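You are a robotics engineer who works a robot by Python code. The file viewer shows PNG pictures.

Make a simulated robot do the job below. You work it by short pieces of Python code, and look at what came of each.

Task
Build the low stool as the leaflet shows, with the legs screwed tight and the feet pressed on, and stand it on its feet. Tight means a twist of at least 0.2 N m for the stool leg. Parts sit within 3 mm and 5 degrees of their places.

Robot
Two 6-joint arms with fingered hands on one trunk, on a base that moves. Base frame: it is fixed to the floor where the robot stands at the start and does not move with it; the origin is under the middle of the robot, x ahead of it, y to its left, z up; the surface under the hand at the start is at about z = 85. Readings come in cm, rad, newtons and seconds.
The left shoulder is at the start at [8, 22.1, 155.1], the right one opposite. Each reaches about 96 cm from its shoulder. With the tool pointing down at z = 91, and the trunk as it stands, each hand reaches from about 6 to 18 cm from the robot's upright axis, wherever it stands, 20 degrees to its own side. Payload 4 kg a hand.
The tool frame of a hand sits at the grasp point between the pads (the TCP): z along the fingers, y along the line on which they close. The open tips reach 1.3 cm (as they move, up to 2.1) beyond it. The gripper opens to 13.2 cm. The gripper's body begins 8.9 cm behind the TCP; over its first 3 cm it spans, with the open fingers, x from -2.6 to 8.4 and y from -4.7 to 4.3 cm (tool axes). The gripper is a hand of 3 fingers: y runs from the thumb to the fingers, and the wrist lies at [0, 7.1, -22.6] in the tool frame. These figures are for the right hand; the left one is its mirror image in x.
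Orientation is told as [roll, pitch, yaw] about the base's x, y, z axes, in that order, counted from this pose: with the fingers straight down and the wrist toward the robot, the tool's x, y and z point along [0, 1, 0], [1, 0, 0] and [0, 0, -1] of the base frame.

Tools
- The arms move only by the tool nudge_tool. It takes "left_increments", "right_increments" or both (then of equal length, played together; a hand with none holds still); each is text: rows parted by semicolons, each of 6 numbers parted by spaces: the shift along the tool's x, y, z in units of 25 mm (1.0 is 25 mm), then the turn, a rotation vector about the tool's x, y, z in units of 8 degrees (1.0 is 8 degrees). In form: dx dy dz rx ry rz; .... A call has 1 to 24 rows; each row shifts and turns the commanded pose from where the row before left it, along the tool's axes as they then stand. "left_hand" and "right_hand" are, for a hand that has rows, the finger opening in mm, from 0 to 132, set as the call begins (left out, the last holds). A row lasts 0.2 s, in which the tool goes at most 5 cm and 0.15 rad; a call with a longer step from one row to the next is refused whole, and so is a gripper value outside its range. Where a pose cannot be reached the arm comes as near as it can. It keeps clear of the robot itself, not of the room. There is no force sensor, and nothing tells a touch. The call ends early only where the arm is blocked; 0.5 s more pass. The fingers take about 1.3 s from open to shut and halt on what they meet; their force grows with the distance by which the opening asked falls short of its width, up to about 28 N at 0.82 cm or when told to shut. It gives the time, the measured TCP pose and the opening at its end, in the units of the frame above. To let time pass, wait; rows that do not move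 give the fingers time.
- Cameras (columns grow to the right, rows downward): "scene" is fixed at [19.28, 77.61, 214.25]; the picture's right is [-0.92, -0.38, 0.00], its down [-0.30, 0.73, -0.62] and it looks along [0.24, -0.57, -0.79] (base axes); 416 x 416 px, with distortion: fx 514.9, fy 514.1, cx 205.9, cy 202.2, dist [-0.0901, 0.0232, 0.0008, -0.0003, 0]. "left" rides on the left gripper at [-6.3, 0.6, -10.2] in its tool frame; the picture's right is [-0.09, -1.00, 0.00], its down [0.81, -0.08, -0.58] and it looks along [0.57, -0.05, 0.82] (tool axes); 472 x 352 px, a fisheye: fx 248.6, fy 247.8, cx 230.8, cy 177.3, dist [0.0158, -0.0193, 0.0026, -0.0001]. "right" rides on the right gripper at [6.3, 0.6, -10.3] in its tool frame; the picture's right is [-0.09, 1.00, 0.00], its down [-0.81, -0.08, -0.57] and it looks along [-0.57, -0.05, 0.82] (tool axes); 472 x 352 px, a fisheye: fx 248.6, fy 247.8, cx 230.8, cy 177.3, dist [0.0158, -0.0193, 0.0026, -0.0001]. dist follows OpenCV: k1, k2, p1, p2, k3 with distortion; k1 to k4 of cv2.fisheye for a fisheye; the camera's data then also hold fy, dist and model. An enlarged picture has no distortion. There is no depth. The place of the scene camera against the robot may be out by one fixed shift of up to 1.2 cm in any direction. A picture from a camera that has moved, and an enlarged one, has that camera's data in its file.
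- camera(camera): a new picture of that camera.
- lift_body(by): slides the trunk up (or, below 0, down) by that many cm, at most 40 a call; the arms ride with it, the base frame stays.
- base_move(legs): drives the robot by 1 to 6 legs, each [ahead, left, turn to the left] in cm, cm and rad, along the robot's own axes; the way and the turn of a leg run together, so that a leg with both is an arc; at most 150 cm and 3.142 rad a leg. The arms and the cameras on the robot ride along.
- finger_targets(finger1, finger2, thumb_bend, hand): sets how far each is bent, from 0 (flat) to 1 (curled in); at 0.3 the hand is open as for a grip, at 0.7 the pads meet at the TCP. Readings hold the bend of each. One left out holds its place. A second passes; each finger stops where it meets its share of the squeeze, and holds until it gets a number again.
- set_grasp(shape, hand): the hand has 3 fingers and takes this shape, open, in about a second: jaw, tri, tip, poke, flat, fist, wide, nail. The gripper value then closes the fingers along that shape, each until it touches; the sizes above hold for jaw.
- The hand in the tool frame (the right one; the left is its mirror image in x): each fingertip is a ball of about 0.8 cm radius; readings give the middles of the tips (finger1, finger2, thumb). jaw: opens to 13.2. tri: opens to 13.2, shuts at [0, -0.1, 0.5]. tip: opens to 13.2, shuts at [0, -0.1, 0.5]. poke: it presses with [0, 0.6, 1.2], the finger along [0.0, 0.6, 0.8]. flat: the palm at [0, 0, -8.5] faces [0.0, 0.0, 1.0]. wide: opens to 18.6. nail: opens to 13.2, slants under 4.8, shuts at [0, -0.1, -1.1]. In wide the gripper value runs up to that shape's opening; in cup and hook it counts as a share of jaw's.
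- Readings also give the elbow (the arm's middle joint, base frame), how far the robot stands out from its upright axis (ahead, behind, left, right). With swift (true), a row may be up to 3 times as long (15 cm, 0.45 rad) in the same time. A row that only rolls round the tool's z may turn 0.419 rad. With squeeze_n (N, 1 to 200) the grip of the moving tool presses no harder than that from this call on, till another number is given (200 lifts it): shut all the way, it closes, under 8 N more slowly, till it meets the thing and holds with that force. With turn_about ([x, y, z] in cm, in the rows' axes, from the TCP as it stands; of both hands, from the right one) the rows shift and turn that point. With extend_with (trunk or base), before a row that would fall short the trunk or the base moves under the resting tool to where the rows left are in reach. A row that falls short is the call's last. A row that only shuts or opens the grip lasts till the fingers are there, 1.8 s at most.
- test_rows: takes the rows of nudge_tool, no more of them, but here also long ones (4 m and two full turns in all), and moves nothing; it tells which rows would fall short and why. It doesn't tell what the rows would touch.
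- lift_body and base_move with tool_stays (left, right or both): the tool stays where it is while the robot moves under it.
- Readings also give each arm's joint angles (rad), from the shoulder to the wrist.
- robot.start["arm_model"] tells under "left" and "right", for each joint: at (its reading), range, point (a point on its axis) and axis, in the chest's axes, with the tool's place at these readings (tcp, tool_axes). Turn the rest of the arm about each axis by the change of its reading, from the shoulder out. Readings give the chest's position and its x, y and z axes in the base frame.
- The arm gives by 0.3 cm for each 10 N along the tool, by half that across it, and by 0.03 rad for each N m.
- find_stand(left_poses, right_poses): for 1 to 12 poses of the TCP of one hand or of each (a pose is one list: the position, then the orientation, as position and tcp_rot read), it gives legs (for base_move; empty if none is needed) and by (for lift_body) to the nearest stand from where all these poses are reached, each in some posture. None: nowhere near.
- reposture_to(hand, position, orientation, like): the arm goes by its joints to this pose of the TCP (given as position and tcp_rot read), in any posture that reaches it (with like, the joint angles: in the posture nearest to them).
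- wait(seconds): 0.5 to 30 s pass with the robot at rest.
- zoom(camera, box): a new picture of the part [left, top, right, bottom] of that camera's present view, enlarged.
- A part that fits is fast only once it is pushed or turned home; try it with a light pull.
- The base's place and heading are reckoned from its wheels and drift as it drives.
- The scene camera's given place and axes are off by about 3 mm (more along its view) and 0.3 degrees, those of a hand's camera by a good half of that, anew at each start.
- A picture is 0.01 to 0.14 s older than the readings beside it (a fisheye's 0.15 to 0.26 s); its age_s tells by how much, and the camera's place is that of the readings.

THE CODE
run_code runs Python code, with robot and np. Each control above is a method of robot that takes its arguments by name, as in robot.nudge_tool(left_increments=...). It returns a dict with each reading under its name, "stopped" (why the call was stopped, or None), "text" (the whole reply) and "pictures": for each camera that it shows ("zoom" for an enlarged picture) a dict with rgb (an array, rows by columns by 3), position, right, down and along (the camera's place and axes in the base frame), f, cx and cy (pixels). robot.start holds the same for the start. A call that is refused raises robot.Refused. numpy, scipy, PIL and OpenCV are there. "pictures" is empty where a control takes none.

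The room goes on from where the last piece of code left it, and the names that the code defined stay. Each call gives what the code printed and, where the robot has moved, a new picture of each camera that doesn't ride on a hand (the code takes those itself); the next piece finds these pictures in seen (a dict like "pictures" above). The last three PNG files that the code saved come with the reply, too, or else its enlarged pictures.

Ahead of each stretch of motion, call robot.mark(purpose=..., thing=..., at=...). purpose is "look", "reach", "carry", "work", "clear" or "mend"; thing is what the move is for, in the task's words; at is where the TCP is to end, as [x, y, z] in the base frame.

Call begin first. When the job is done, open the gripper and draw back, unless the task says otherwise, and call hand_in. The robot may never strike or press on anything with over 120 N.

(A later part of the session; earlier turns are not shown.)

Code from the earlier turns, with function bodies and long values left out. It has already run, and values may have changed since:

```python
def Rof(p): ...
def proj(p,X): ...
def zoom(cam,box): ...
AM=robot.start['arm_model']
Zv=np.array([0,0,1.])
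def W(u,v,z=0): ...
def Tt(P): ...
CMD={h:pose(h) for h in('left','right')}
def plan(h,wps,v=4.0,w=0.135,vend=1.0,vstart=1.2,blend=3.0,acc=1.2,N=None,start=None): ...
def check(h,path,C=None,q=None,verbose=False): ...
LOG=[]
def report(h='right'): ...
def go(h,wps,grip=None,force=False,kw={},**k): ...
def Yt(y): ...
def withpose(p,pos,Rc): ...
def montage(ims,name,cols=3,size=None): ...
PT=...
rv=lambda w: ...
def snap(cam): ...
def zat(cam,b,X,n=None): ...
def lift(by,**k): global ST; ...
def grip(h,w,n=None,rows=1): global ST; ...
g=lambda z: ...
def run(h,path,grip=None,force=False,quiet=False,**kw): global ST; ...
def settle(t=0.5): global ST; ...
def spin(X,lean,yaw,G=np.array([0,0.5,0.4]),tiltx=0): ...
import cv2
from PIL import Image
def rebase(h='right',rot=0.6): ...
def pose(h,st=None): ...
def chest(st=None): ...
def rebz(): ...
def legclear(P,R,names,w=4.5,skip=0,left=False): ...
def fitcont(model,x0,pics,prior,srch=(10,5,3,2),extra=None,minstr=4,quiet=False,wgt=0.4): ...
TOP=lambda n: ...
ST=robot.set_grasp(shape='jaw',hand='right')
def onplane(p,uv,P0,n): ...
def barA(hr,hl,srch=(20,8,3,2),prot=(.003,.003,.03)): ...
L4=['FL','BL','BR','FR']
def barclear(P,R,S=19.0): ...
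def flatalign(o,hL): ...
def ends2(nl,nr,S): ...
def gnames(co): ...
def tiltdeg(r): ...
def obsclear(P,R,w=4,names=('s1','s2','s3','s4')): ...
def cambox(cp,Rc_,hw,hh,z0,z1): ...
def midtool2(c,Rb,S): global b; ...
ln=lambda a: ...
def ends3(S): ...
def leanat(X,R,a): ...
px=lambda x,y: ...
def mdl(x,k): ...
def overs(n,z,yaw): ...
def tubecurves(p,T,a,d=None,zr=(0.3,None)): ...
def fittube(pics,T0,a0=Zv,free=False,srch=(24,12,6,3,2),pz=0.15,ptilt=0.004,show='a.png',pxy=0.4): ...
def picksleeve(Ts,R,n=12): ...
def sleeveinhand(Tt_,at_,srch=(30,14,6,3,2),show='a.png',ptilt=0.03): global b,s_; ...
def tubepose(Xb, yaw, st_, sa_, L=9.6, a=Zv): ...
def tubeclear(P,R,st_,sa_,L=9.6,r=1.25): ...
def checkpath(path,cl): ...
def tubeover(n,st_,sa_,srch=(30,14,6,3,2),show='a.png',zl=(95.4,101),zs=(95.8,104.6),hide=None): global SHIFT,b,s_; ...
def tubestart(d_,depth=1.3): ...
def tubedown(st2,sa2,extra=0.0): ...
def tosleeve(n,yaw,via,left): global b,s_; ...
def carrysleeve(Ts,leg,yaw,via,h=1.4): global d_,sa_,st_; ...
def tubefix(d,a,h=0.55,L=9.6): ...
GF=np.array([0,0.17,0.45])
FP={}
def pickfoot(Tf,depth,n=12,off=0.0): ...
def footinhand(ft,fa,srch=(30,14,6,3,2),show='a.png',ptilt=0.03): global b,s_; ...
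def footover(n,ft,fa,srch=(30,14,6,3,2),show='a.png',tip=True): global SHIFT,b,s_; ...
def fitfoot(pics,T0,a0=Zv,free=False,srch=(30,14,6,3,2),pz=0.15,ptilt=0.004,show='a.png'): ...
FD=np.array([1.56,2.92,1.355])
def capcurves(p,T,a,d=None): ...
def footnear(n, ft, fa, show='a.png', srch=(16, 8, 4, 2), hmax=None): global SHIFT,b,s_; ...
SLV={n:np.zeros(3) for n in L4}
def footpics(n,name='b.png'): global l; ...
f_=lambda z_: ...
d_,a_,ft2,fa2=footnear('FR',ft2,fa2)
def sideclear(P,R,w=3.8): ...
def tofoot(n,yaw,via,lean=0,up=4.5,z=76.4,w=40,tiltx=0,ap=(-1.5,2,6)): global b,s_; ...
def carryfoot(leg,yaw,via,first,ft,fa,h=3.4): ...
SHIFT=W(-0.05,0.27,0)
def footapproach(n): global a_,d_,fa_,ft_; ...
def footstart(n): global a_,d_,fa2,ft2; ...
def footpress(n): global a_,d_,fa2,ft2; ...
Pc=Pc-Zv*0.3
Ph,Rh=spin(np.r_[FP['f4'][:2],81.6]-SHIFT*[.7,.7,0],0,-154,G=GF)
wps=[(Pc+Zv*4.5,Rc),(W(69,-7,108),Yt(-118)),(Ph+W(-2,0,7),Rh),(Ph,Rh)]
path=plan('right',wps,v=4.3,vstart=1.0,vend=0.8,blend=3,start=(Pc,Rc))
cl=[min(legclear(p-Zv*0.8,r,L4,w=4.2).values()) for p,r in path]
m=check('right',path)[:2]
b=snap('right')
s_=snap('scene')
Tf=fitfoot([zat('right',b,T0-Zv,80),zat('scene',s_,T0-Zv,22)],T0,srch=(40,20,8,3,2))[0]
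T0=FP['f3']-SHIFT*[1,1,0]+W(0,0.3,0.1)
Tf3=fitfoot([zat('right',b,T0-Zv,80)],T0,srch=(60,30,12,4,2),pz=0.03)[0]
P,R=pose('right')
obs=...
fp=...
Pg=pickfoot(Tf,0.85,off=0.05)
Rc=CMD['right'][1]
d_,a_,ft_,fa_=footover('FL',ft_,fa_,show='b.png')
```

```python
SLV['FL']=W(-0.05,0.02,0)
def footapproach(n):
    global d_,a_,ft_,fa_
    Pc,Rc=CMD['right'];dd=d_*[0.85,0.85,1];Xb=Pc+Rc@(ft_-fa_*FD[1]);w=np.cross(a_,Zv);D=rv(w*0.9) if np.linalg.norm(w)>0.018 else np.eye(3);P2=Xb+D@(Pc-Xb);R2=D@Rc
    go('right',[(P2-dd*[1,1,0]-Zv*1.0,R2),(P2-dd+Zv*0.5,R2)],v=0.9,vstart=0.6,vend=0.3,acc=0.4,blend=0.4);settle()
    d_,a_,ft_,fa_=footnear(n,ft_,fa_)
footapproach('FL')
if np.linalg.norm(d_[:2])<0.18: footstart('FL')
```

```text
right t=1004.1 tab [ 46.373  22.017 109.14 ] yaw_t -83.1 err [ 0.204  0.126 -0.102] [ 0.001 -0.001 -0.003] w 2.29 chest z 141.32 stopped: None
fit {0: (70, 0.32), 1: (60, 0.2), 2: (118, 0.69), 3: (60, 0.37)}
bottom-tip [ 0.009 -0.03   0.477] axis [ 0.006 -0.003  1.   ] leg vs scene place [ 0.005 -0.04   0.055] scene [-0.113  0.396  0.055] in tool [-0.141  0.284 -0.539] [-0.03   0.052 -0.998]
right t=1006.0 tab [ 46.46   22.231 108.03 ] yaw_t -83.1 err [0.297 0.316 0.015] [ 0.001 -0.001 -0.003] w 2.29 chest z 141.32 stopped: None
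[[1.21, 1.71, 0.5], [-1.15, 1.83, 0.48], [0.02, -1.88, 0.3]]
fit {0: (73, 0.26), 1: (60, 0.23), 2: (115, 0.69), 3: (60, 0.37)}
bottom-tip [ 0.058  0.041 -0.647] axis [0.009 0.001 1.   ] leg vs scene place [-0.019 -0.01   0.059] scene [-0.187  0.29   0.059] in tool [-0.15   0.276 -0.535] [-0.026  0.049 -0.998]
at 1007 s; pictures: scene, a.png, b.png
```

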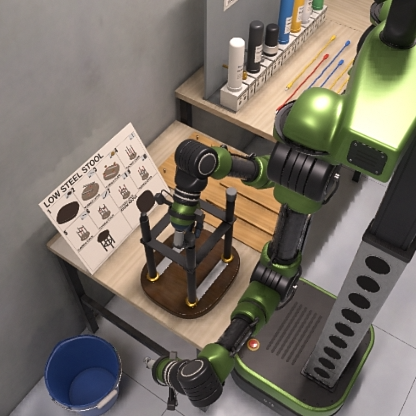

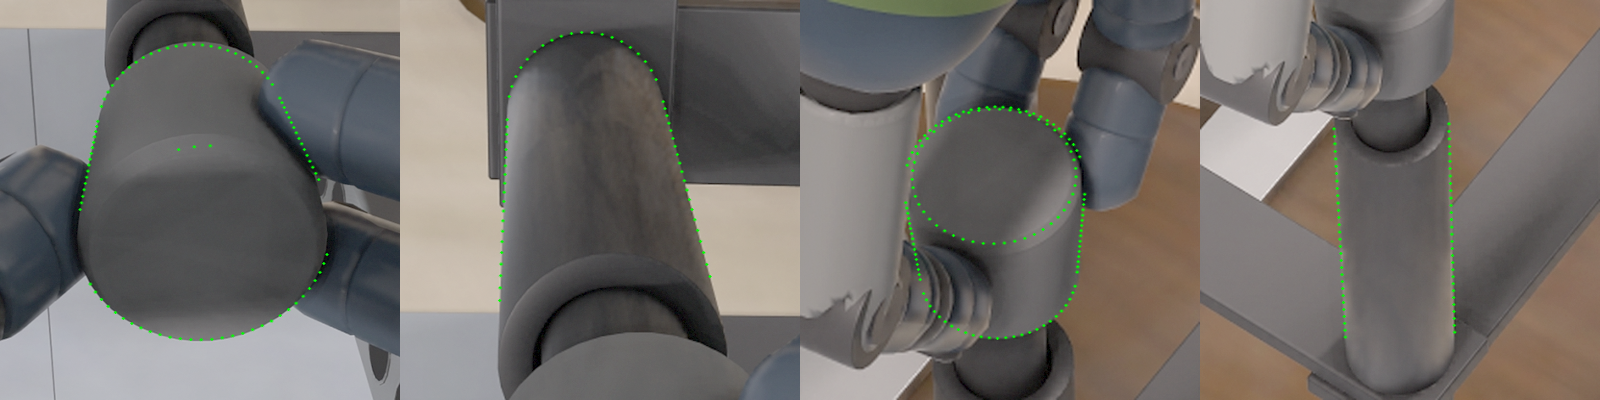

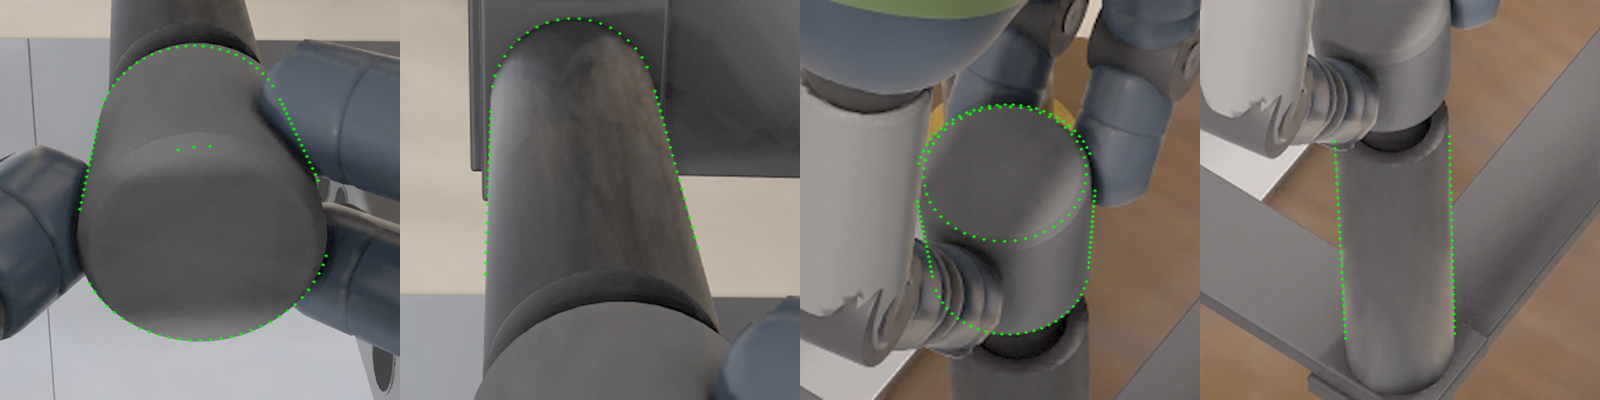

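```python
footpress('FL')
```

```text
right t=1007.1 tab [ 46.469  22.233 108.01 ] yaw_t -83.1 err [ 0.307  0.318 -0.005] [ 0.001 -0.001 -0.003] w 2.31 chest z 141.32 stopped: None
[[1.21, 1.71, 0.5], [-1.15, 1.83, 0.48], [-0.04, -1.83, 0.15]] [0.65, 0.64, 0.63]
right t=1009.4 tab [ 46.216  22.269 106.27 ] yaw_t -83.3 err [0.053 0.354 0.967] [ 0.01  -0.008 -0.005] w 2.42 chest z 141.19 stopped: None
push N ~32
fit {0: (80, 0.68), 1: (60, 0.25), 2: (113, 0.7), 3: (60, 0.3)}
bottom-tip [ 0.011  0.006 -2.133] axis [-0.013 -0.014  1.   ] leg vs scene place [-0.005 -0.013  0.072] scene [-0.047  0.248  0.072] in tool [-0.152  0.361 -0.798] [-0.041  0.053 -0.998]
right t=1011.0 tab [ 46.372  22.119 106.55 ] yaw_t -83.2 err [ 0.209  0.204 -0.255] [-0.001  0.    -0.004] w 2.3 chest z 141.17 stopped: None
pull N ~8
fit {0: (77, 0.69), 1: (55, 0.22), 2: (101, 0.58), 3: (59, 0.43)}
bottom-tip [ 0.059  0.011 -2.016] axis [-0.008 -0.009  1.   ] leg vs scene place [ 0.018 -0.062  0.062] scene [-0.122  0.342  0.062] in tool [-0.147  0.333 -0.633] [-0.045  0.059 -0.997]
moved by pull 0.12
at 1011 s; pictures: scene, a.png, b.png
```

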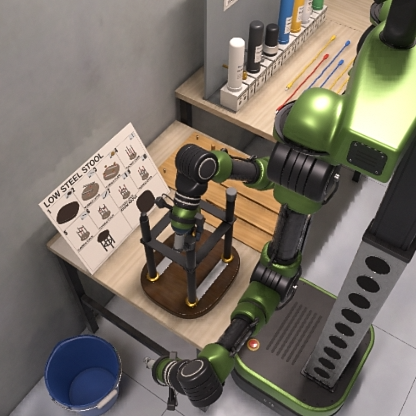

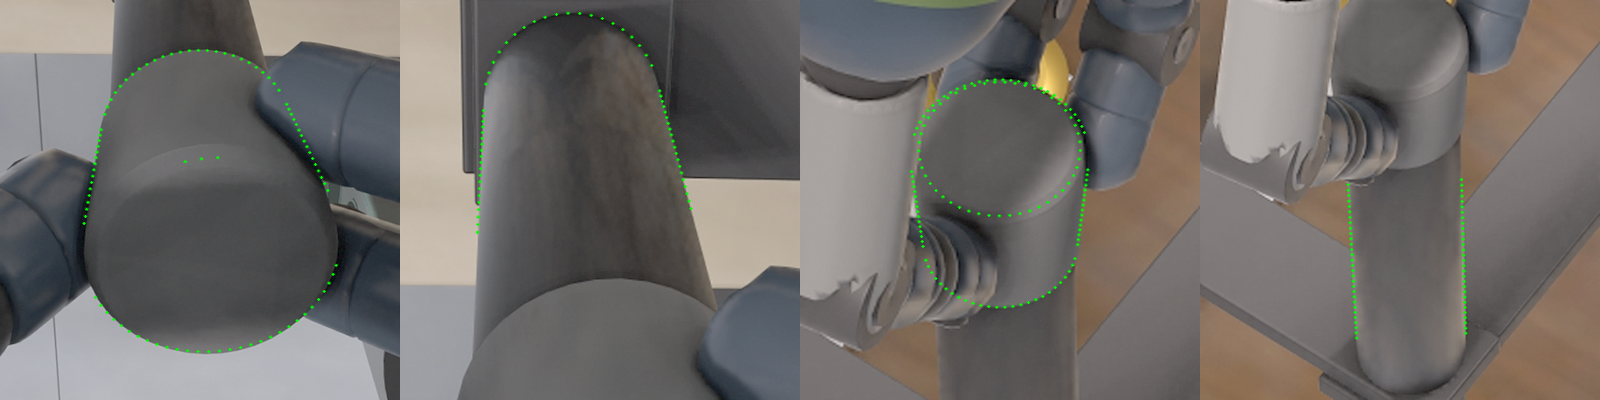

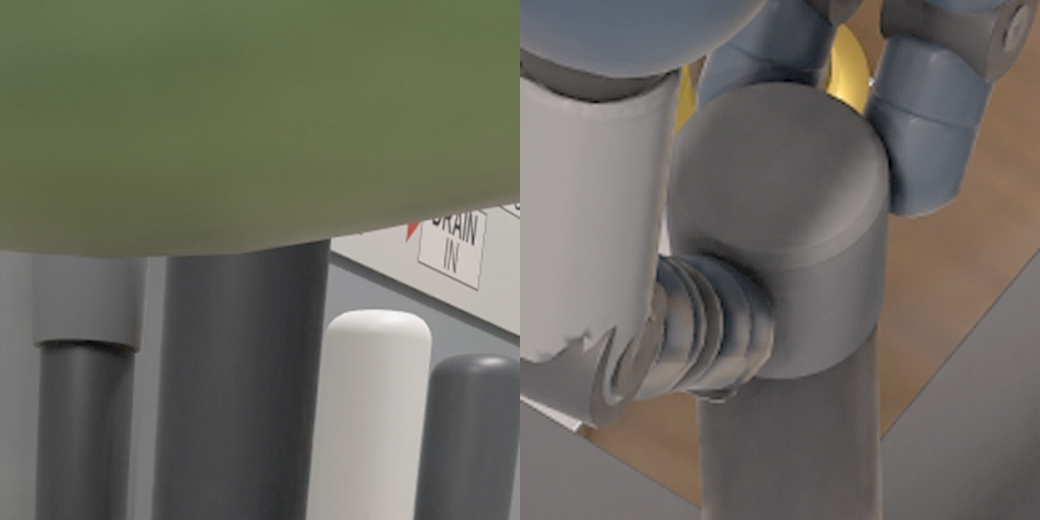

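```python
def scenefoot(n,T0=None,show=None):
    s=snap('scene');T0=TOP(n)+Zv*0.85 if T0 is None else T0;p=zoom('scene',list(np.r_[proj(s,TOP(n))-12,proj(s,TOP(n))+12].round()));p=withpose(p,s['position'],Rof(s))
    x=fitcont(lambda x,k:capcurves(p,T0+x[:3],Zv),np.zeros(3),[p],np.array([.3,.3,.3]),srch=(14,6,3,2),minstr=2,quiet=True)
    return proj(s,T0+x[:3]),p
u0,p0=scenefoot('FL');Pc,Rc=CMD['right']
run('right',[(Pc+Zv*0.25,Rc)]);settle();report()
u1,p1_=scenefoot('FL');print(u0,u1,'px per cm up',proj(s_,TOP('FL')+Zv)-proj(s_,TOP('FL')))
montage([g(p0),g(p1_)],'b.png',size=520,cols=2)
```

```text
right t=1011.3 tab [ 46.374  22.109 106.56 ] yaw_t -83.2 err [ 0.211  0.195 -0.495] [-0.001  0.    -0.004] w 2.29 chest z 141.17 stopped: None
right t=1011.8 tab [ 46.376  22.1   106.58 ] yaw_t -83.2 err [ 0.213  0.185 -0.475] [-0.001  0.    -0.004] w 2.31 chest z 141.17 stopped: None
[189.778 239.344] [189.771 239.338] px per cm up [-0.093 -2.224]
at 1012 s; pictures: scene, b.png
```

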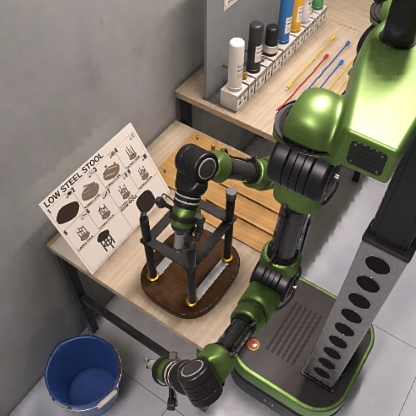

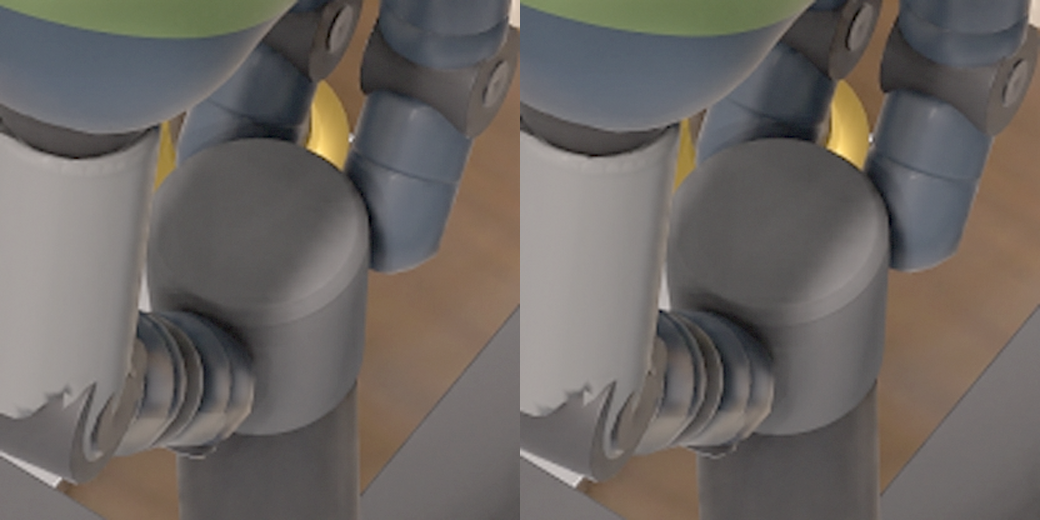

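```python
Tf=tofoot('f3',-117,[(W(54,3,111.3),Yt(-98)),(W(69,-12,101),Yt(-112))],w=37,ap=(-2,1,6))
P,R=pose('right');Pg=Tf-Zv*0.9-R@GF
obs={'peg3':(W(77.3,-29.3,73.8),0.78),'peg1':(W(77.35,-15.35,73.8),0.78),'peg2':(W(77.35,-22.3,73.8),0.78),'pin':(W(85.7,-23.8,72.5),0.36),'pin1':(W(85.8,-16.8,72.5),0.36)}
for k_,(X,r_) in obs.items():
    print(k_,(R.T@(X-Pg)).round(1),min(np.hypot(max(np.linalg.norm((Pg+R@np.array(f[:3])-X)[:2])-r_,0),max((Pg+R@np.array(f[:3]))[2]-X[2],0))-f[3] for f in fp).round(2))
montage([g(zat('scene',s_,P-Zv*2,60)),g(b)],'b.png',size=600,cols=2)
```

```text
[1.0, 2.3, 2.8, 5.4, 5.3, 4.8, 5.7, 2.4, 0.9, 2.8, 6.2, 10.0, 13.5, 15.5, 17.9, 20.0, 22.3, 24.6, 26.1, 26.9, 26.8] (0.085, 0.17) [14.8 12.5 13.4]
right t=1013.5 tab [ 46.312  22.157 106.63 ] yaw_t -83.2 err [ 0.149  0.242 -0.125] [ 0.001 -0.002 -0.004] w 4.3 chest z 141.18 stopped: None
[[1.24, 3.0, 0.48], [-1.15, 2.92, 0.51], [-0.08, -3.0, 0.47]] [0.57, 0.57, 0.57]
right t=1018.9 tab [ 81.667 -21.628  76.85 ] yaw_t -117.1 err [ 0.224  0.165 -0.   ] [ 0.    -0.004 -0.001] w 3.63 chest z 141.23 stopped: None
[[1.22, 2.55, 0.43], [-1.2, 2.67, 0.5], [-0.03, -2.68, 0.38]]
fit {0: (85, 0.86), 1: (93, 0.28)}
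foot top [ 81.368 -22.114  73.748] axis [-0.001 -0.     1.   ] dims [1.56  2.92  1.355] scene shift [-0.187  0.425  0.048]
peg3 [-0.3  8.4 -0.5] 2.39
peg1 [-6.7 -4.  -0.5] 4.96
peg2 [-3.5  2.2 -0.5] 0.68
pin [ 4.6 -0.3  0.8] 3.27
pin1 [ 1.5 -6.6  0.8] 2.6
at 1019 s; pictures: scene, a.png, b.png
```

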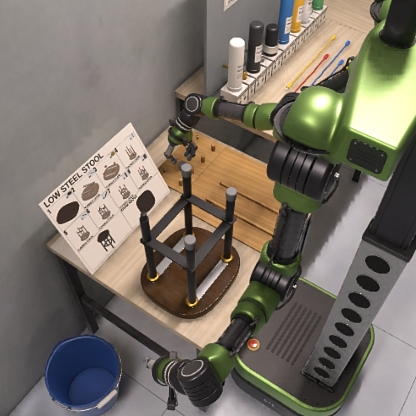

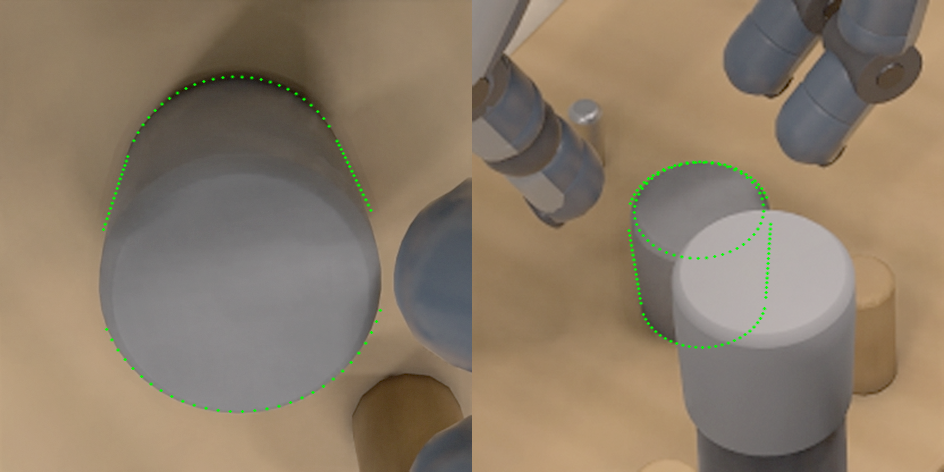

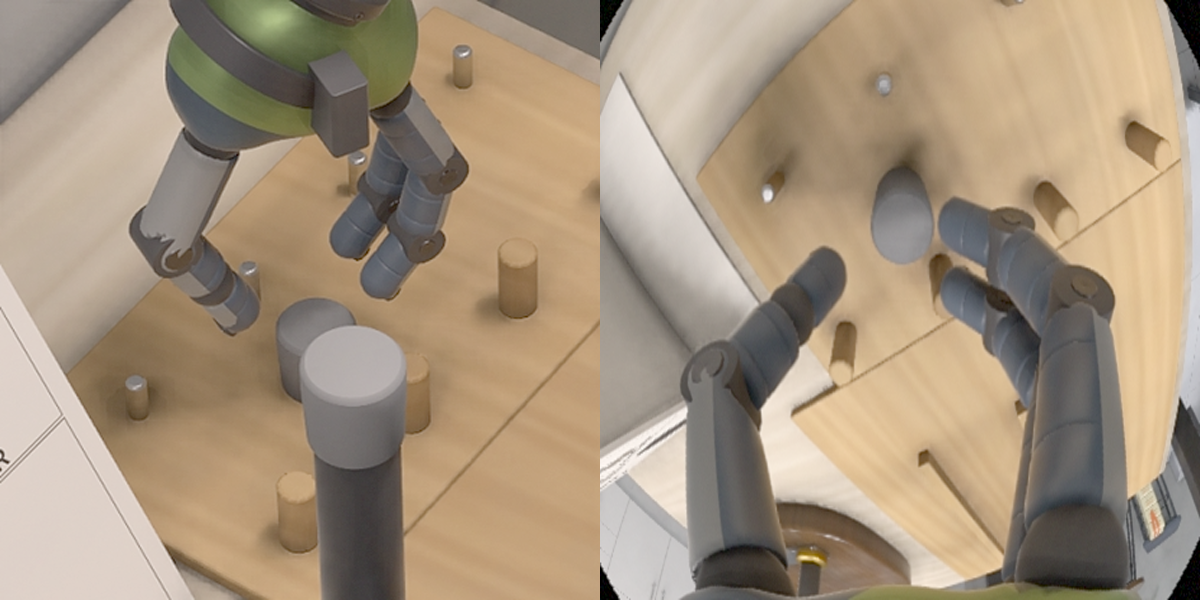

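```python
Pg=pickfoot(Tf,0.9,off=0.05);Rc=CMD['right'][1]
robot.mark(purpose='carry',thing='foot',at=np.r_[PT['BL'][:2],106.7].tolist())
assert 2.0<ST['right_width']<2.8
ft_,fa_=footinhand(np.array([-0.1,0.3,-0.55]),np.array([-0.02,0.03,-1.]),ptilt=0.02)
carryfoot('BL',-88,[(W(73,-9,101),Yt(-108)),(W(69,7,111),Yt(-96))],W(0,0,7),ft_,fa_)
ft_,fa_=footinhand(ft_,fa_,show=None)
d_,a_,ft_,fa_=footover('BL',ft_,fa_,show='b.png')
```

```text
[[1.22, 2.55, 0.43], [-1.2, 2.67, 0.5], [-0.03, -2.68, 0.38]]
right t=1022.0 tab [ 81.52  -21.845  73.2  ] yaw_t -117.1 err [ 0.159  0.154 -0.086] [ 0.    -0.004 -0.001] w 2.09 chest z 141.23 stopped: None
[[1.23, 1.92, 0.56], [-1.2, 1.8, 0.48], [-0.04, -1.82, 0.33]] [0.64, 0.64, 0.64]
fit {0: (66, 0.5), 1: (85, 0.51)}
foot top [ 81.394 -22.055  73.812] axis [-0.037 -0.008  0.999] dims [1.56  2.92  1.355] scene shift [-0.21   0.392  0.05 ]
in tool [-0.015  0.243 -0.613] [-0.026  0.023 -0.999]
clear [4.  2.4] (0.253, 0.16) 20
[13.  12.3 12.5]
right t=1026.6 tab [ 61.512  21.949 111.83 ] yaw_t -88.3 err [ 0.183  0.163 -0.172] [ 0.003  0.003 -0.006] w 2.12 chest z 141.14 stopped: None
[[1.17, 1.84, 0.45], [-1.15, 1.69, 0.43], [-0.04, -1.82, 0.33]]
fit {0: (78, 0.53), 1: (100, 0.62)}
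foot top [ 61.398  21.713 112.374] axis [-0.011 -0.025  1.   ] dims [1.56  2.92  1.355] scene shift [-0.066  0.341  0.07 ]
in tool [-0.125  0.25  -0.546] [-0.04   0.044 -0.998]
fit {0: (80, 0.55), 1: (114, 0.45), 2: (105, 0.74), 3: (126, 0.35)}
bottom-tip [0.204 0.206 3.19 ] axis [-0.014 -0.032  0.999] leg vs scene place [ 0.006 -0.035  0.048] scene [-0.065  0.378  0.081] sleeve [0.034 0.031 0.05 ] in tool [-0.131  0.265 -0.546] [-0.044  0.05  -0.998]
at 1027 s; pictures: scene, a.png, b.png
```

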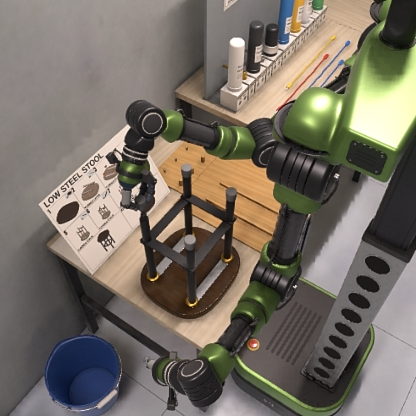

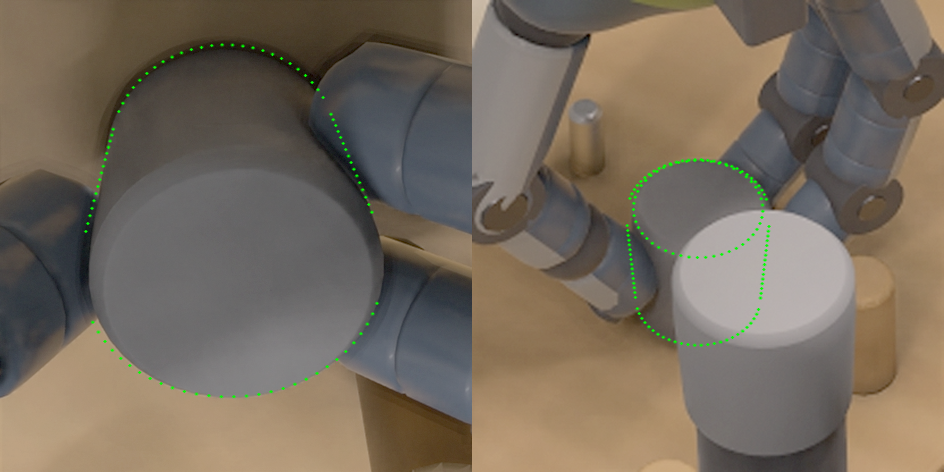

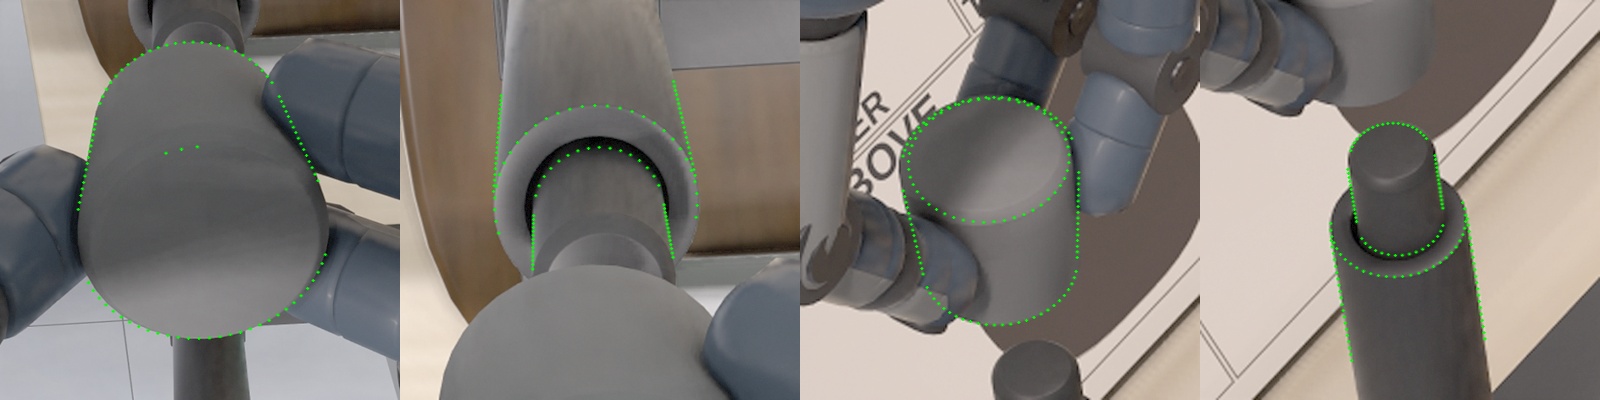

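```python
SLV['BL']=W(0.03,0.03,0)
footapproach('BL')
if np.linalg.norm(d_[:2])<0.18: footstart('BL')
```

```text
right t=1028.2 tab [ 61.287  21.807 109.01 ] yaw_t -87.9 err [ 0.103  0.129 -0.295] [-0.003 -0.003  0.001] w 2.12 chest z 141.14 stopped: None
fit {0: (83, 0.58), 1: (60, 0.23), 2: (112, 0.69), 3: (60, 0.21)}
bottom-tip [-0.095 -0.086  0.318] axis [-0.008  0.003  1.   ] leg vs scene place [ 0.091 -0.094  0.096] scene [-0.039  0.256  0.096] in tool [-0.146  0.261 -0.52 ] [-0.044  0.051 -0.998]
right t=1030.1 tab [ 61.419  21.857 108.22 ] yaw_t -88.0 err [ 0.159  0.11  -0.017] [-0.003 -0.003 -0.   ] w 2.12 chest z 141.14 stopped: None
[[1.17, 1.84, 0.45], [-1.15, 1.69, 0.43], [-0.04, -1.82, 0.33]]
fit {0: (83, 0.48), 1: (60, 0.36), 2: (114, 0.83), 3: (60, 0.23)}
bottom-tip [ 0.03   0.044 -0.493] axis [0.015 0.005 1.   ] leg vs scene place [ 0.022 -0.018  0.091] scene [-0.056  0.41   0.091] in tool [-0.149  0.252 -0.509] [-0.022  0.049 -0.999]
at 1031 s; pictures: scene, a.png, b.png
```

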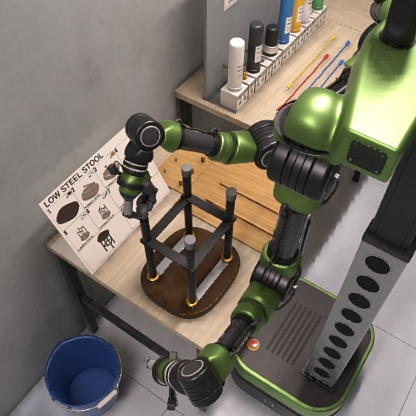

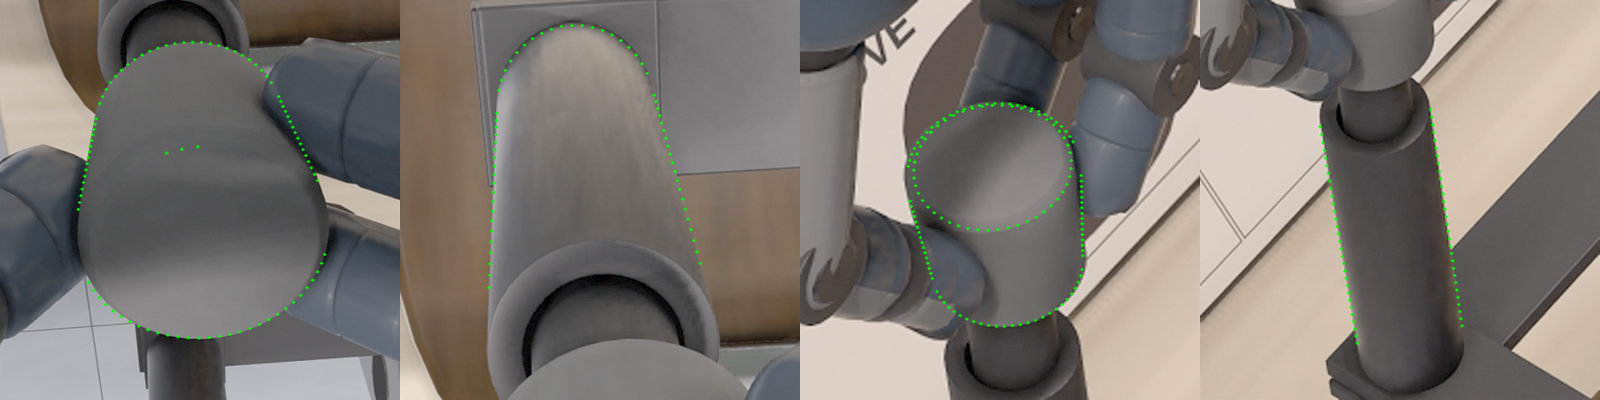

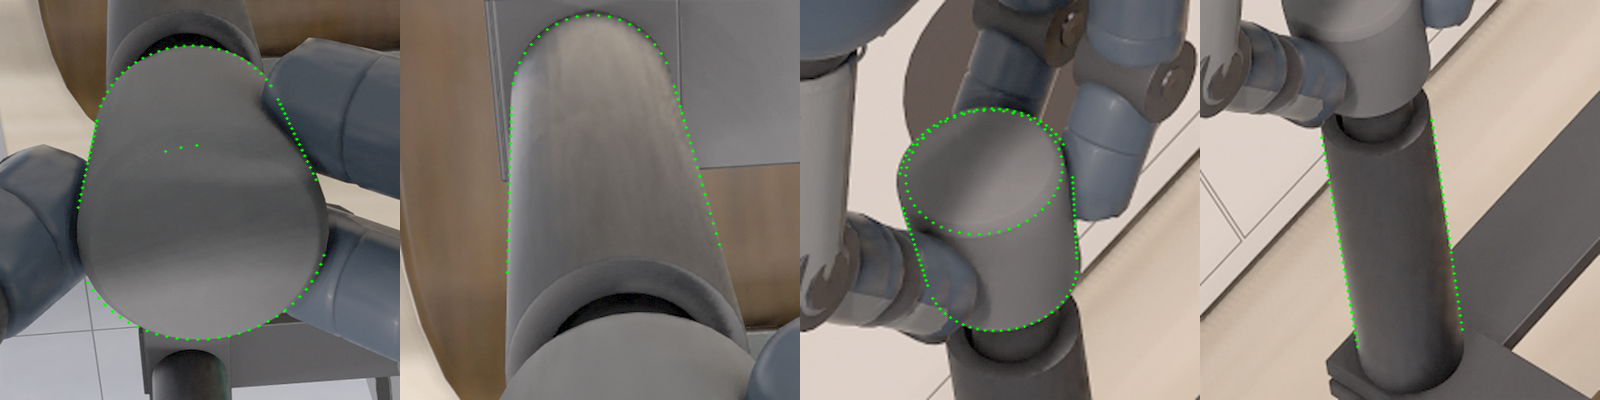

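```python
rest=2.11+d_[2]-0.1;robot.mark(purpose='work',thing='foot: press it on',at=(CMD['right'][0]-Zv*rest).tolist())
grip('right',0,24);Pc,Rc=CMD['right'];tot=rest+1.3;e0=-0.14
run('right',[(Pc-Zv*tot*f,Rc) for f in(0.12,0.27,0.42,0.57,0.72,0.87,1,1)],quiet=True);settle();report();print('push N ~%.0f'%(((pose('right')[0]-CMD['right'][0])[2]-e0)/0.03))
d_,a_,ft2,fa2=footnear('BL',ft2,fa2);u0,p0=scenefoot('BL')
if d_[2]<-1.95:
    Pc,Rc=CMD['right'];up=(pose('right')[0]-Pc)[2]-e0+0.2+0.36
    run('right',[(Pc+Zv*up*f,Rc) for f in(0.4,0.75,0.9,1)],quiet=True);settle();report();print('pull N ~%.0f'%(-((pose('right')[0]-CMD['right'][0])[2]-e0)/0.03))
    u1,p1_=scenefoot('BL');print(u0,u1);l=snap('left')
    montage([g(p0),g(p1_),g(zat('left',l,TOP('BL')-Zv*2,40))[::-1,::-1]],'b.png',size=520,cols=3)
```

```text
right t=1031.1 tab [ 61.423  21.888 108.18 ] yaw_t -88.0 err [ 0.163  0.142 -0.057] [-0.003 -0.003 -0.   ] w 2.12 chest z 141.14 stopped: None
[[1.16, 1.68, 0.46], [-1.19, 1.56, 0.57], [-0.04, -1.82, 0.33]] [0.65, 0.65, 0.64]
right t=1033.4 tab [ 61.313  21.966 106.28 ] yaw_t -87.9 err [0.053 0.22  0.86 ] [ 0.002 -0.007  0.002] w 2.22 chest z 141.23 stopped: None
push N ~33
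fit {0: (70, 0.89), 1: (51, 0.23), 2: (119, 0.44), 3: (60, 0.24)}
bottom-tip [-0.055  0.028 -2.159] axis [-0.001 -0.003  1.   ] leg vs scene place [ 0.058 -0.051  0.099] scene [-0.069  0.331  0.099] in tool [-0.126  0.363 -0.761] [-0.034  0.051 -0.998]
right t=1035.0 tab [ 61.269  21.936 106.49 ] yaw_t -87.8 err [ 0.009  0.19  -0.49 ] [-0.003  0.     0.003] w 2.09 chest z 141.15 stopped: None
pull N ~12
[143.023 211.815] [143.019 211.791]
at 1035 s; pictures: scene, a.png, b.png
```

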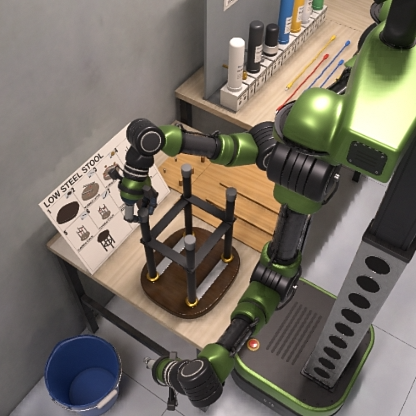

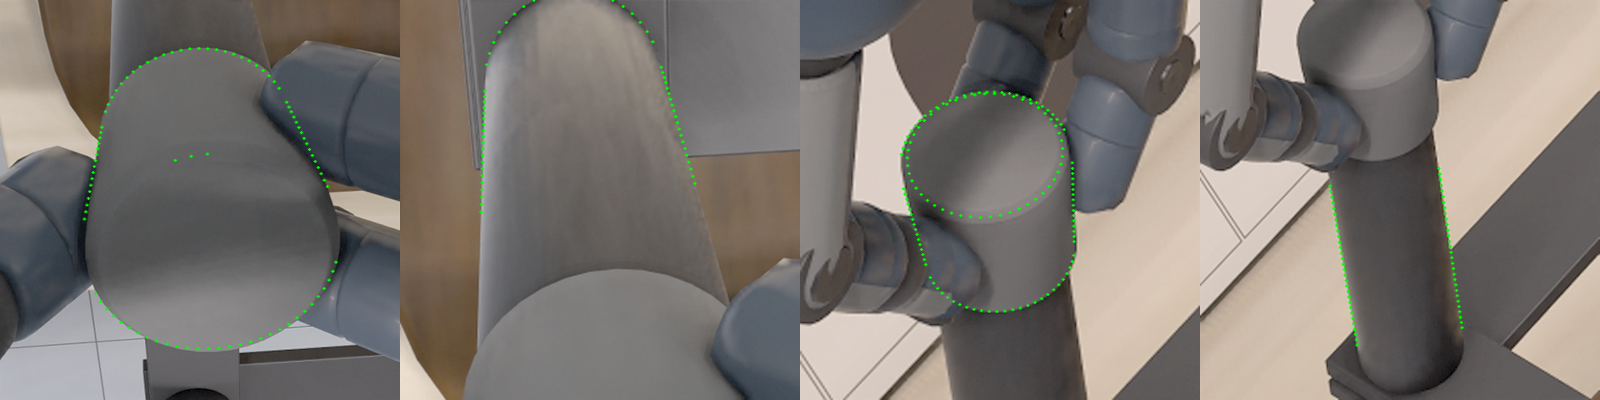

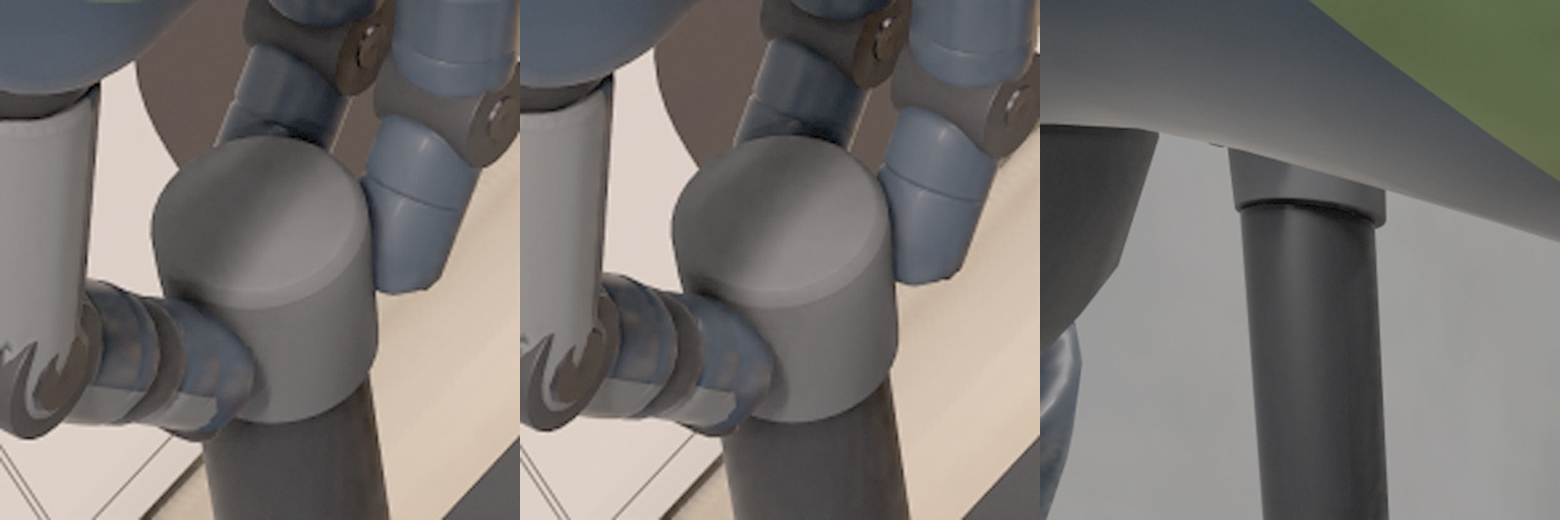

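```python
rows=[]
for h,c,st in LOG:
    if h!='right': continue
    P,R=pose('right',st);rows.append((st['clock'],st['right_width'],*Tt(c[0]),(P-c[0])[2],-R[2,2]))
rows=np.array(rows);np.set_printoptions(linewidth=200,suppress=True,precision=2)
for r in rows[(rows[:,0]<640)&(rows[:,4]>100)&(rows[:,4]<140)]: print(r)
```

```text
[139.8    3.91  86.12 -16.75 105.13   0.1    1.  ]
[146.4    0.53  86.28 -16.95 108.65   0.11   1.  ]
[151.1    0.53  62.1   22.15 101.63   0.05   1.  ]
[153.2    0.59  62.32  21.91 100.59   0.63   1.  ]
[154.6    0.59  62.32  21.91 101.59   0.05   1.  ]
[155.7    0.59  62.13  21.87 101.59   0.17   1.  ]
[157.1    0.62  62.13  21.89 100.79   0.52   1.  ]
[160.5    0.58  61.96  21.04 100.88  -0.06   1.  ]
[162.     0.58  62.21  21.12 100.18   0.17   1.  ]
[172.6    2.98  62.32  21.88 100.29  -0.06   1.  ]
[176.8    0.39  61.95  21.05 100.     0.03   1.  ]
[181.     2.99  62.32  21.88 100.27   0.12   1.  ]
[192.     3.32  62.25  21.96 101.65   0.05   0.98]
[193.3    3.32  61.82  22.34 101.2    0.     0.98]
[199.8    0.78  60.88  21.71 101.03   0.08   0.98]
[203.8    0.75  61.57  22.52 100.98   0.1    0.98]
[209.9    3.24  61.26  21.43 101.05   0.09   0.98]
[213.9    3.24  61.82  22.33 101.1    0.11   0.98]
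[220.     0.7   60.88  21.71 100.93   0.15   0.98]
[224.     0.74  61.56  22.52 100.88   0.09   0.98]
[230.3    3.31  61.26  21.43 100.95   0.28   0.98]
[234.3    3.31  61.81  22.34 101.     0.41   0.98]
[240.9    0.8   60.86  21.74 100.83   0.39   0.98]
[244.7    0.74  61.56  22.52 100.82   0.41   0.98]
[251.5    3.22  61.25  21.43 100.83   0.41   0.98]
[255.3    3.22  61.81  22.34 100.85   0.65   0.98]
[261.     0.76  61.22  21.44 100.8    0.45   0.98]
[262.3    0.76  61.07  21.5  100.8    0.4    0.98]
[263.4    0.76  60.95  21.6  100.8    0.45   0.98]
[264.3    0.77  60.86  21.73 100.8    0.5    0.98]
[265.3    0.77  60.8   21.88 100.8    0.39   0.98]
[266.4    0.77  60.79  22.07 100.8    0.28   0.98]
[268.1    0.76  60.88  22.31 100.8    0.33   0.98]
[269.8    0.76  61.05  22.48 100.8    0.39   0.98]
[271.9    0.75  61.46  22.56 100.8    0.42   0.98]
[275.3    0.83  61.56  22.53 100.8    0.23   0.98]
[282.4    3.99  86.05 -23.77 105.12   0.09   1.  ]
[289.2    0.63  86.16 -23.93 108.65   0.08   1.  ]
[293.3    0.61  61.62   3.36 102.23   0.02   1.  ]
[294.8    0.63  61.75   3.19 101.77   0.06   1.  ]
[296.     0.61  61.69   3.55 101.62   0.08   1.  ]
[298.3    0.55  61.81   3.85 101.62  -0.07   1.  ]
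[299.7    0.55  61.81   3.77 100.92   0.03   1.  ]
[303.3    0.67  61.52   2.27 100.06   0.14   1.  ]
[308.9    4.14  85.91 -30.71 105.13   0.05   1.  ]
[318.5    0.79  46.76  22.77 103.31   0.05   1.  ]
[320.1    0.75  47.08  22.6  101.8   -0.     1.  ]
[321.5    0.75  47.51  22.8  101.7    0.01   1.  ]
[323.3    0.8   47.41  22.71 100.95   0.28   1.  ]
[327.5    0.83  46.65  21.68 100.07   0.4    1.  ]
[334.3    3.56  85.6  -37.88 105.13  -0.14   1.  ]
[342.5    0.78  46.51   3.66 102.94   0.03   1.  ]
[344.8    0.68  46.59   3.47 101.6   -0.07   1.  ]
[346.4    0.68  46.85   3.74 101.6   -0.01   1.  ]
[348.1    0.69  46.83   3.8  100.95   0.01   1.  ]
[351.5    0.75  46.57   2.9  100.12   0.06   1.  ]
[363.5    3.77  46.48   3.51 101.69   0.     0.98]
[369.5    0.89  45.4    2.86 101.18  -0.03   0.98]
[374.5    0.79  46.24   3.63 101.12  -0.04   0.98]
[380.6    3.93  46.41   3.37 101.57   0.37   0.98]
[386.5    0.8   45.29   2.96 101.07   0.26   0.98]
[391.1    0.76  46.13   3.73 101.01   0.42   0.98]
[397.9    3.83  46.3    3.46 101.46   0.6    0.98]
[405.3    0.75  45.32   2.9  100.95   0.75   0.98]
[409.9    0.76  46.16   3.66 100.9    0.73   0.98]
[415.9    3.79  46.32   3.41 101.35   0.77   0.98]
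[422.8    0.67  45.27   2.99 100.84   1.1    0.98]
[427.4    0.57  46.11   3.76 100.78   1.07   0.98]
[433.7    3.88  46.27   3.5  100.39   0.97   0.98]
[439.5    0.58  45.24   2.88 100.69   0.07   0.98]
[443.3    0.44  45.8    3.79 100.64   0.1    0.98]
[444.6    0.4   46.05   3.66 100.33   0.43   0.98]
[448.1    4.09  45.81   3.78 101.29   0.12   0.98]
[452.     0.36  46.1    3.69 101.03  -0.75   0.98]
[458.9    4.78  45.87   2.97 100.15   0.21   0.88]
[469.9    4.24  45.2    3.2  110.76   0.15   0.97]
[475.7    3.84  61.5    3.2  101.66   0.08   0.97]
[481.4    0.7   60.19   2.36 101.15   0.03   0.96]
[485.9    0.63  61.04   3.16 101.09   0.02   0.97]
[492.1    3.81  61.17   2.91 101.54   0.01   0.97]
[498.1    0.76  60.25   2.4  101.01   0.13   0.97]
[502.8    0.7   61.1    3.2  100.96   0.11   0.97]
[509.     3.81  61.28   2.93 101.43  -0.06   0.97]
[514.8    0.69  60.2    2.28 100.86   0.19   0.97]
[519.3    0.68  61.05   3.08 100.81   0.22   0.97]
[525.5    3.96  61.21   2.8  101.31   0.17   0.97]
[533.     0.71  60.25   2.23 100.98   0.19   0.96]
[537.7    0.63  61.1    3.03 100.93   0.22   0.97]
[543.8    3.86  61.28   2.77 101.2   -0.29   0.97]
[550.7    0.7   60.25   2.2  100.41   0.31   0.97]
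[554.3    0.43  60.72   3.13 100.37   0.37   0.97]
[571.5    4.41  46.73  22.65 101.66  -0.05   0.97]
[577.4    0.57  45.61  21.54 101.15  -0.07   0.97]
[582.1    0.49  46.09  22.6  101.09   0.13   0.97]
[588.4    3.76  46.36  22.42 101.54  -0.08   0.97]
[595.5    0.68  45.6   21.61 100.95   0.31   0.97]
[600.2    0.63  46.09  22.67 100.9    0.21   0.97]
[606.2    3.9   46.35  22.48 101.43   0.05   0.97]
[612.3    0.57  45.58  21.47 100.96   0.04   0.96]
[617.3    0.53  46.07  22.53 100.91   0.04   0.97]
[623.4    3.77  46.34  22.35 101.31   0.14   0.97]
[630.5    0.83  45.62  21.47 100.94   0.25   0.97]
[635.2    0.73  46.1   22.53 100.89   0.28   0.97]
at 1035 s; pictures: none, as the robot has not moved
```

```python
np.set_printoptions(precision=3,suppress=True,linewidth=160)
print(AM['left'])
c_,A_=chest();print(Tt(c_),Tt(A_[:,0]),ST['stands out'])
Image.fromarray(cv2.resize(g(snap('scene')),(1040,1040),interpolation=cv2.INTER_CUBIC)).save('a.png')
```

```text
{'at': [0.0, 0.79063, 0.0, 0.35238, 0.0, -1.83958, 0.0], 'range': [[-1.8675, 1.8675], [-1.15192, 2.16421], [0.0, 0.0], [0.03491, 2.56563], [-2.86234, 2.86234], [-2.00713, 2.00713], [-3.00197, 3.00197]], 'point': [[7.5, 22.21, 10.38], [7.53, 22.2, 0.02], [15.55, 22.2, -7.87], [36.93, 22.18, -23.57], [45.34, 22.18, -31.54], [66.53, 22.17, -41.12], [62.05, 22.17, -46.5]], 'axis': [[-0.003, 0.0008, 1.0], [0.0, -1.0, 0.0008], [0.0, 0.0, 0.0], [0.0, -1.0, 0.0008], [-0.9112, 0.0003, 0.4121], [0.0, -1.0, 0.0007], [0.6392, 0.0005, 0.769]], 'slides': [False, False, False, False, False, False, False], 'tcp': [59.56, 22.15, -63.71], 'tool_axes': [[0.0001, 1.0, -0.0008], [1.0, -0.0001, 0.0047], [0.0047, -0.0008, -1.0]]}
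[ 16.022  -8.825 141.15 ] [ 1.    -0.005 -0.001] [54.6, 29.0, 66.3, 31.9]
at 1035 s; pictures: a.png
```

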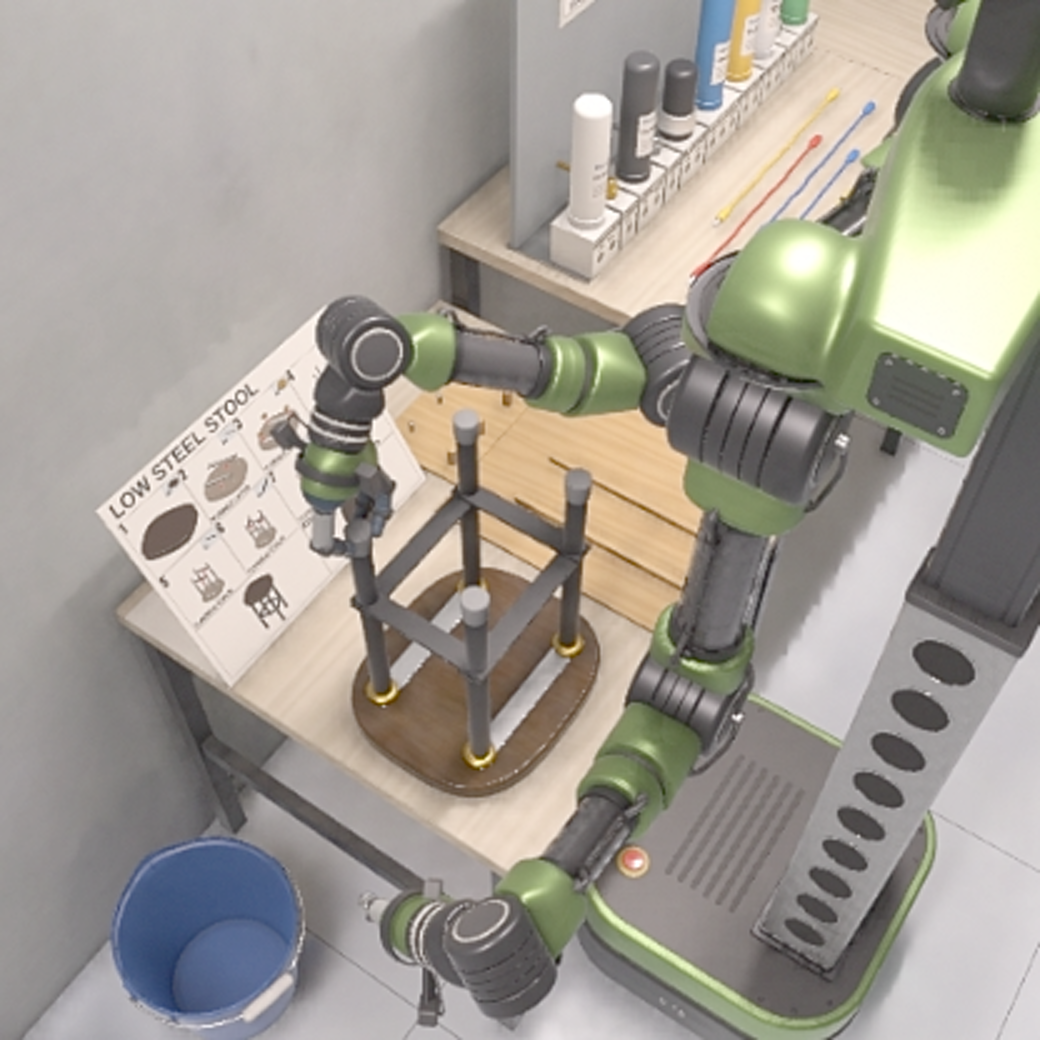

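```python
import time, inspect
from PIL import Image
r=robot.zoom(camera='scene',box=[0,0,416,416]);Image.fromarray(r['pictures']['zoom']['rgb']).save('sc.png')
r=robot.camera(camera='left');Image.fromarray(r['pictures']['left']['rgb']).save('l.png')
r=robot.camera(camera='right');Image.fromarray(r['pictures']['right']['rgb']).save('r.png')
print({k:(Tt(v) if np.shape(v)==(3,) else v) for k,v in PT.items()})
```

```text
{'S1l': array([ 58.04 , -11.563,  72.4  ]), 'S1r': array([ 56.701, -30.435,  72.392]), 'Bl': array([ 65.136, -11.732,  72.397]), 'Br': array([ 64.838, -26.827,  72.411]), 'Al': array([ 70.24 , -11.322,  71.188]), 'Ar': array([ 70.183, -30.342,  71.151]), 'Cl': array([ 50.744, -15.14 ,  73.277]), 'Cr': array([ 50.72 , -34.106,  71.303]), 'S2l': array([ 39.792, -19.012,  72.732]), 'S2r': array([ 39.714, -37.945,  71.293]), 'Db': array([ 51.985, -10.442,  71.193]), 'Df': array([ 36.949, -10.339,  71.207]), 'FL': array([46.108, 22.224, 75.847]), 'BL': array([61.157, 21.999, 75.817]), 'BR': array([60.82 ,  3.03 , 75.858]), 'FR': array([45.814,  3.286, 75.831]), 'w1': array([ 65.097, -35.778,  71.664]), 'w2': array([ 57.767, -37.001,  71.616]), 'w3': array([ 44.84 , -36.826,  71.482]), 'w4': array([ 45.603, -27.116,  71.688]), 'f1': array([ 45.033, -20.775,  73.454]), 's1': array([ 77.468, -15.3  ,  80.172]), 's2': array([ 77.35 , -22.215,  80.269]), 's3': array([ 77.236, -29.183,  80.268]), 's4': array([ 77.211, -36.156,  80.189]), 'l1': array([ 85.791, -16.694, 102.632]), 'l2': array([ 85.726, -23.709, 102.621]), 'l3': array([ 85.587, -30.627, 102.633]), 'l4': array([ 85.481, -37.57 , 102.626])}
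at 1035 s; pictures: sc.png, l.png, r.png
```

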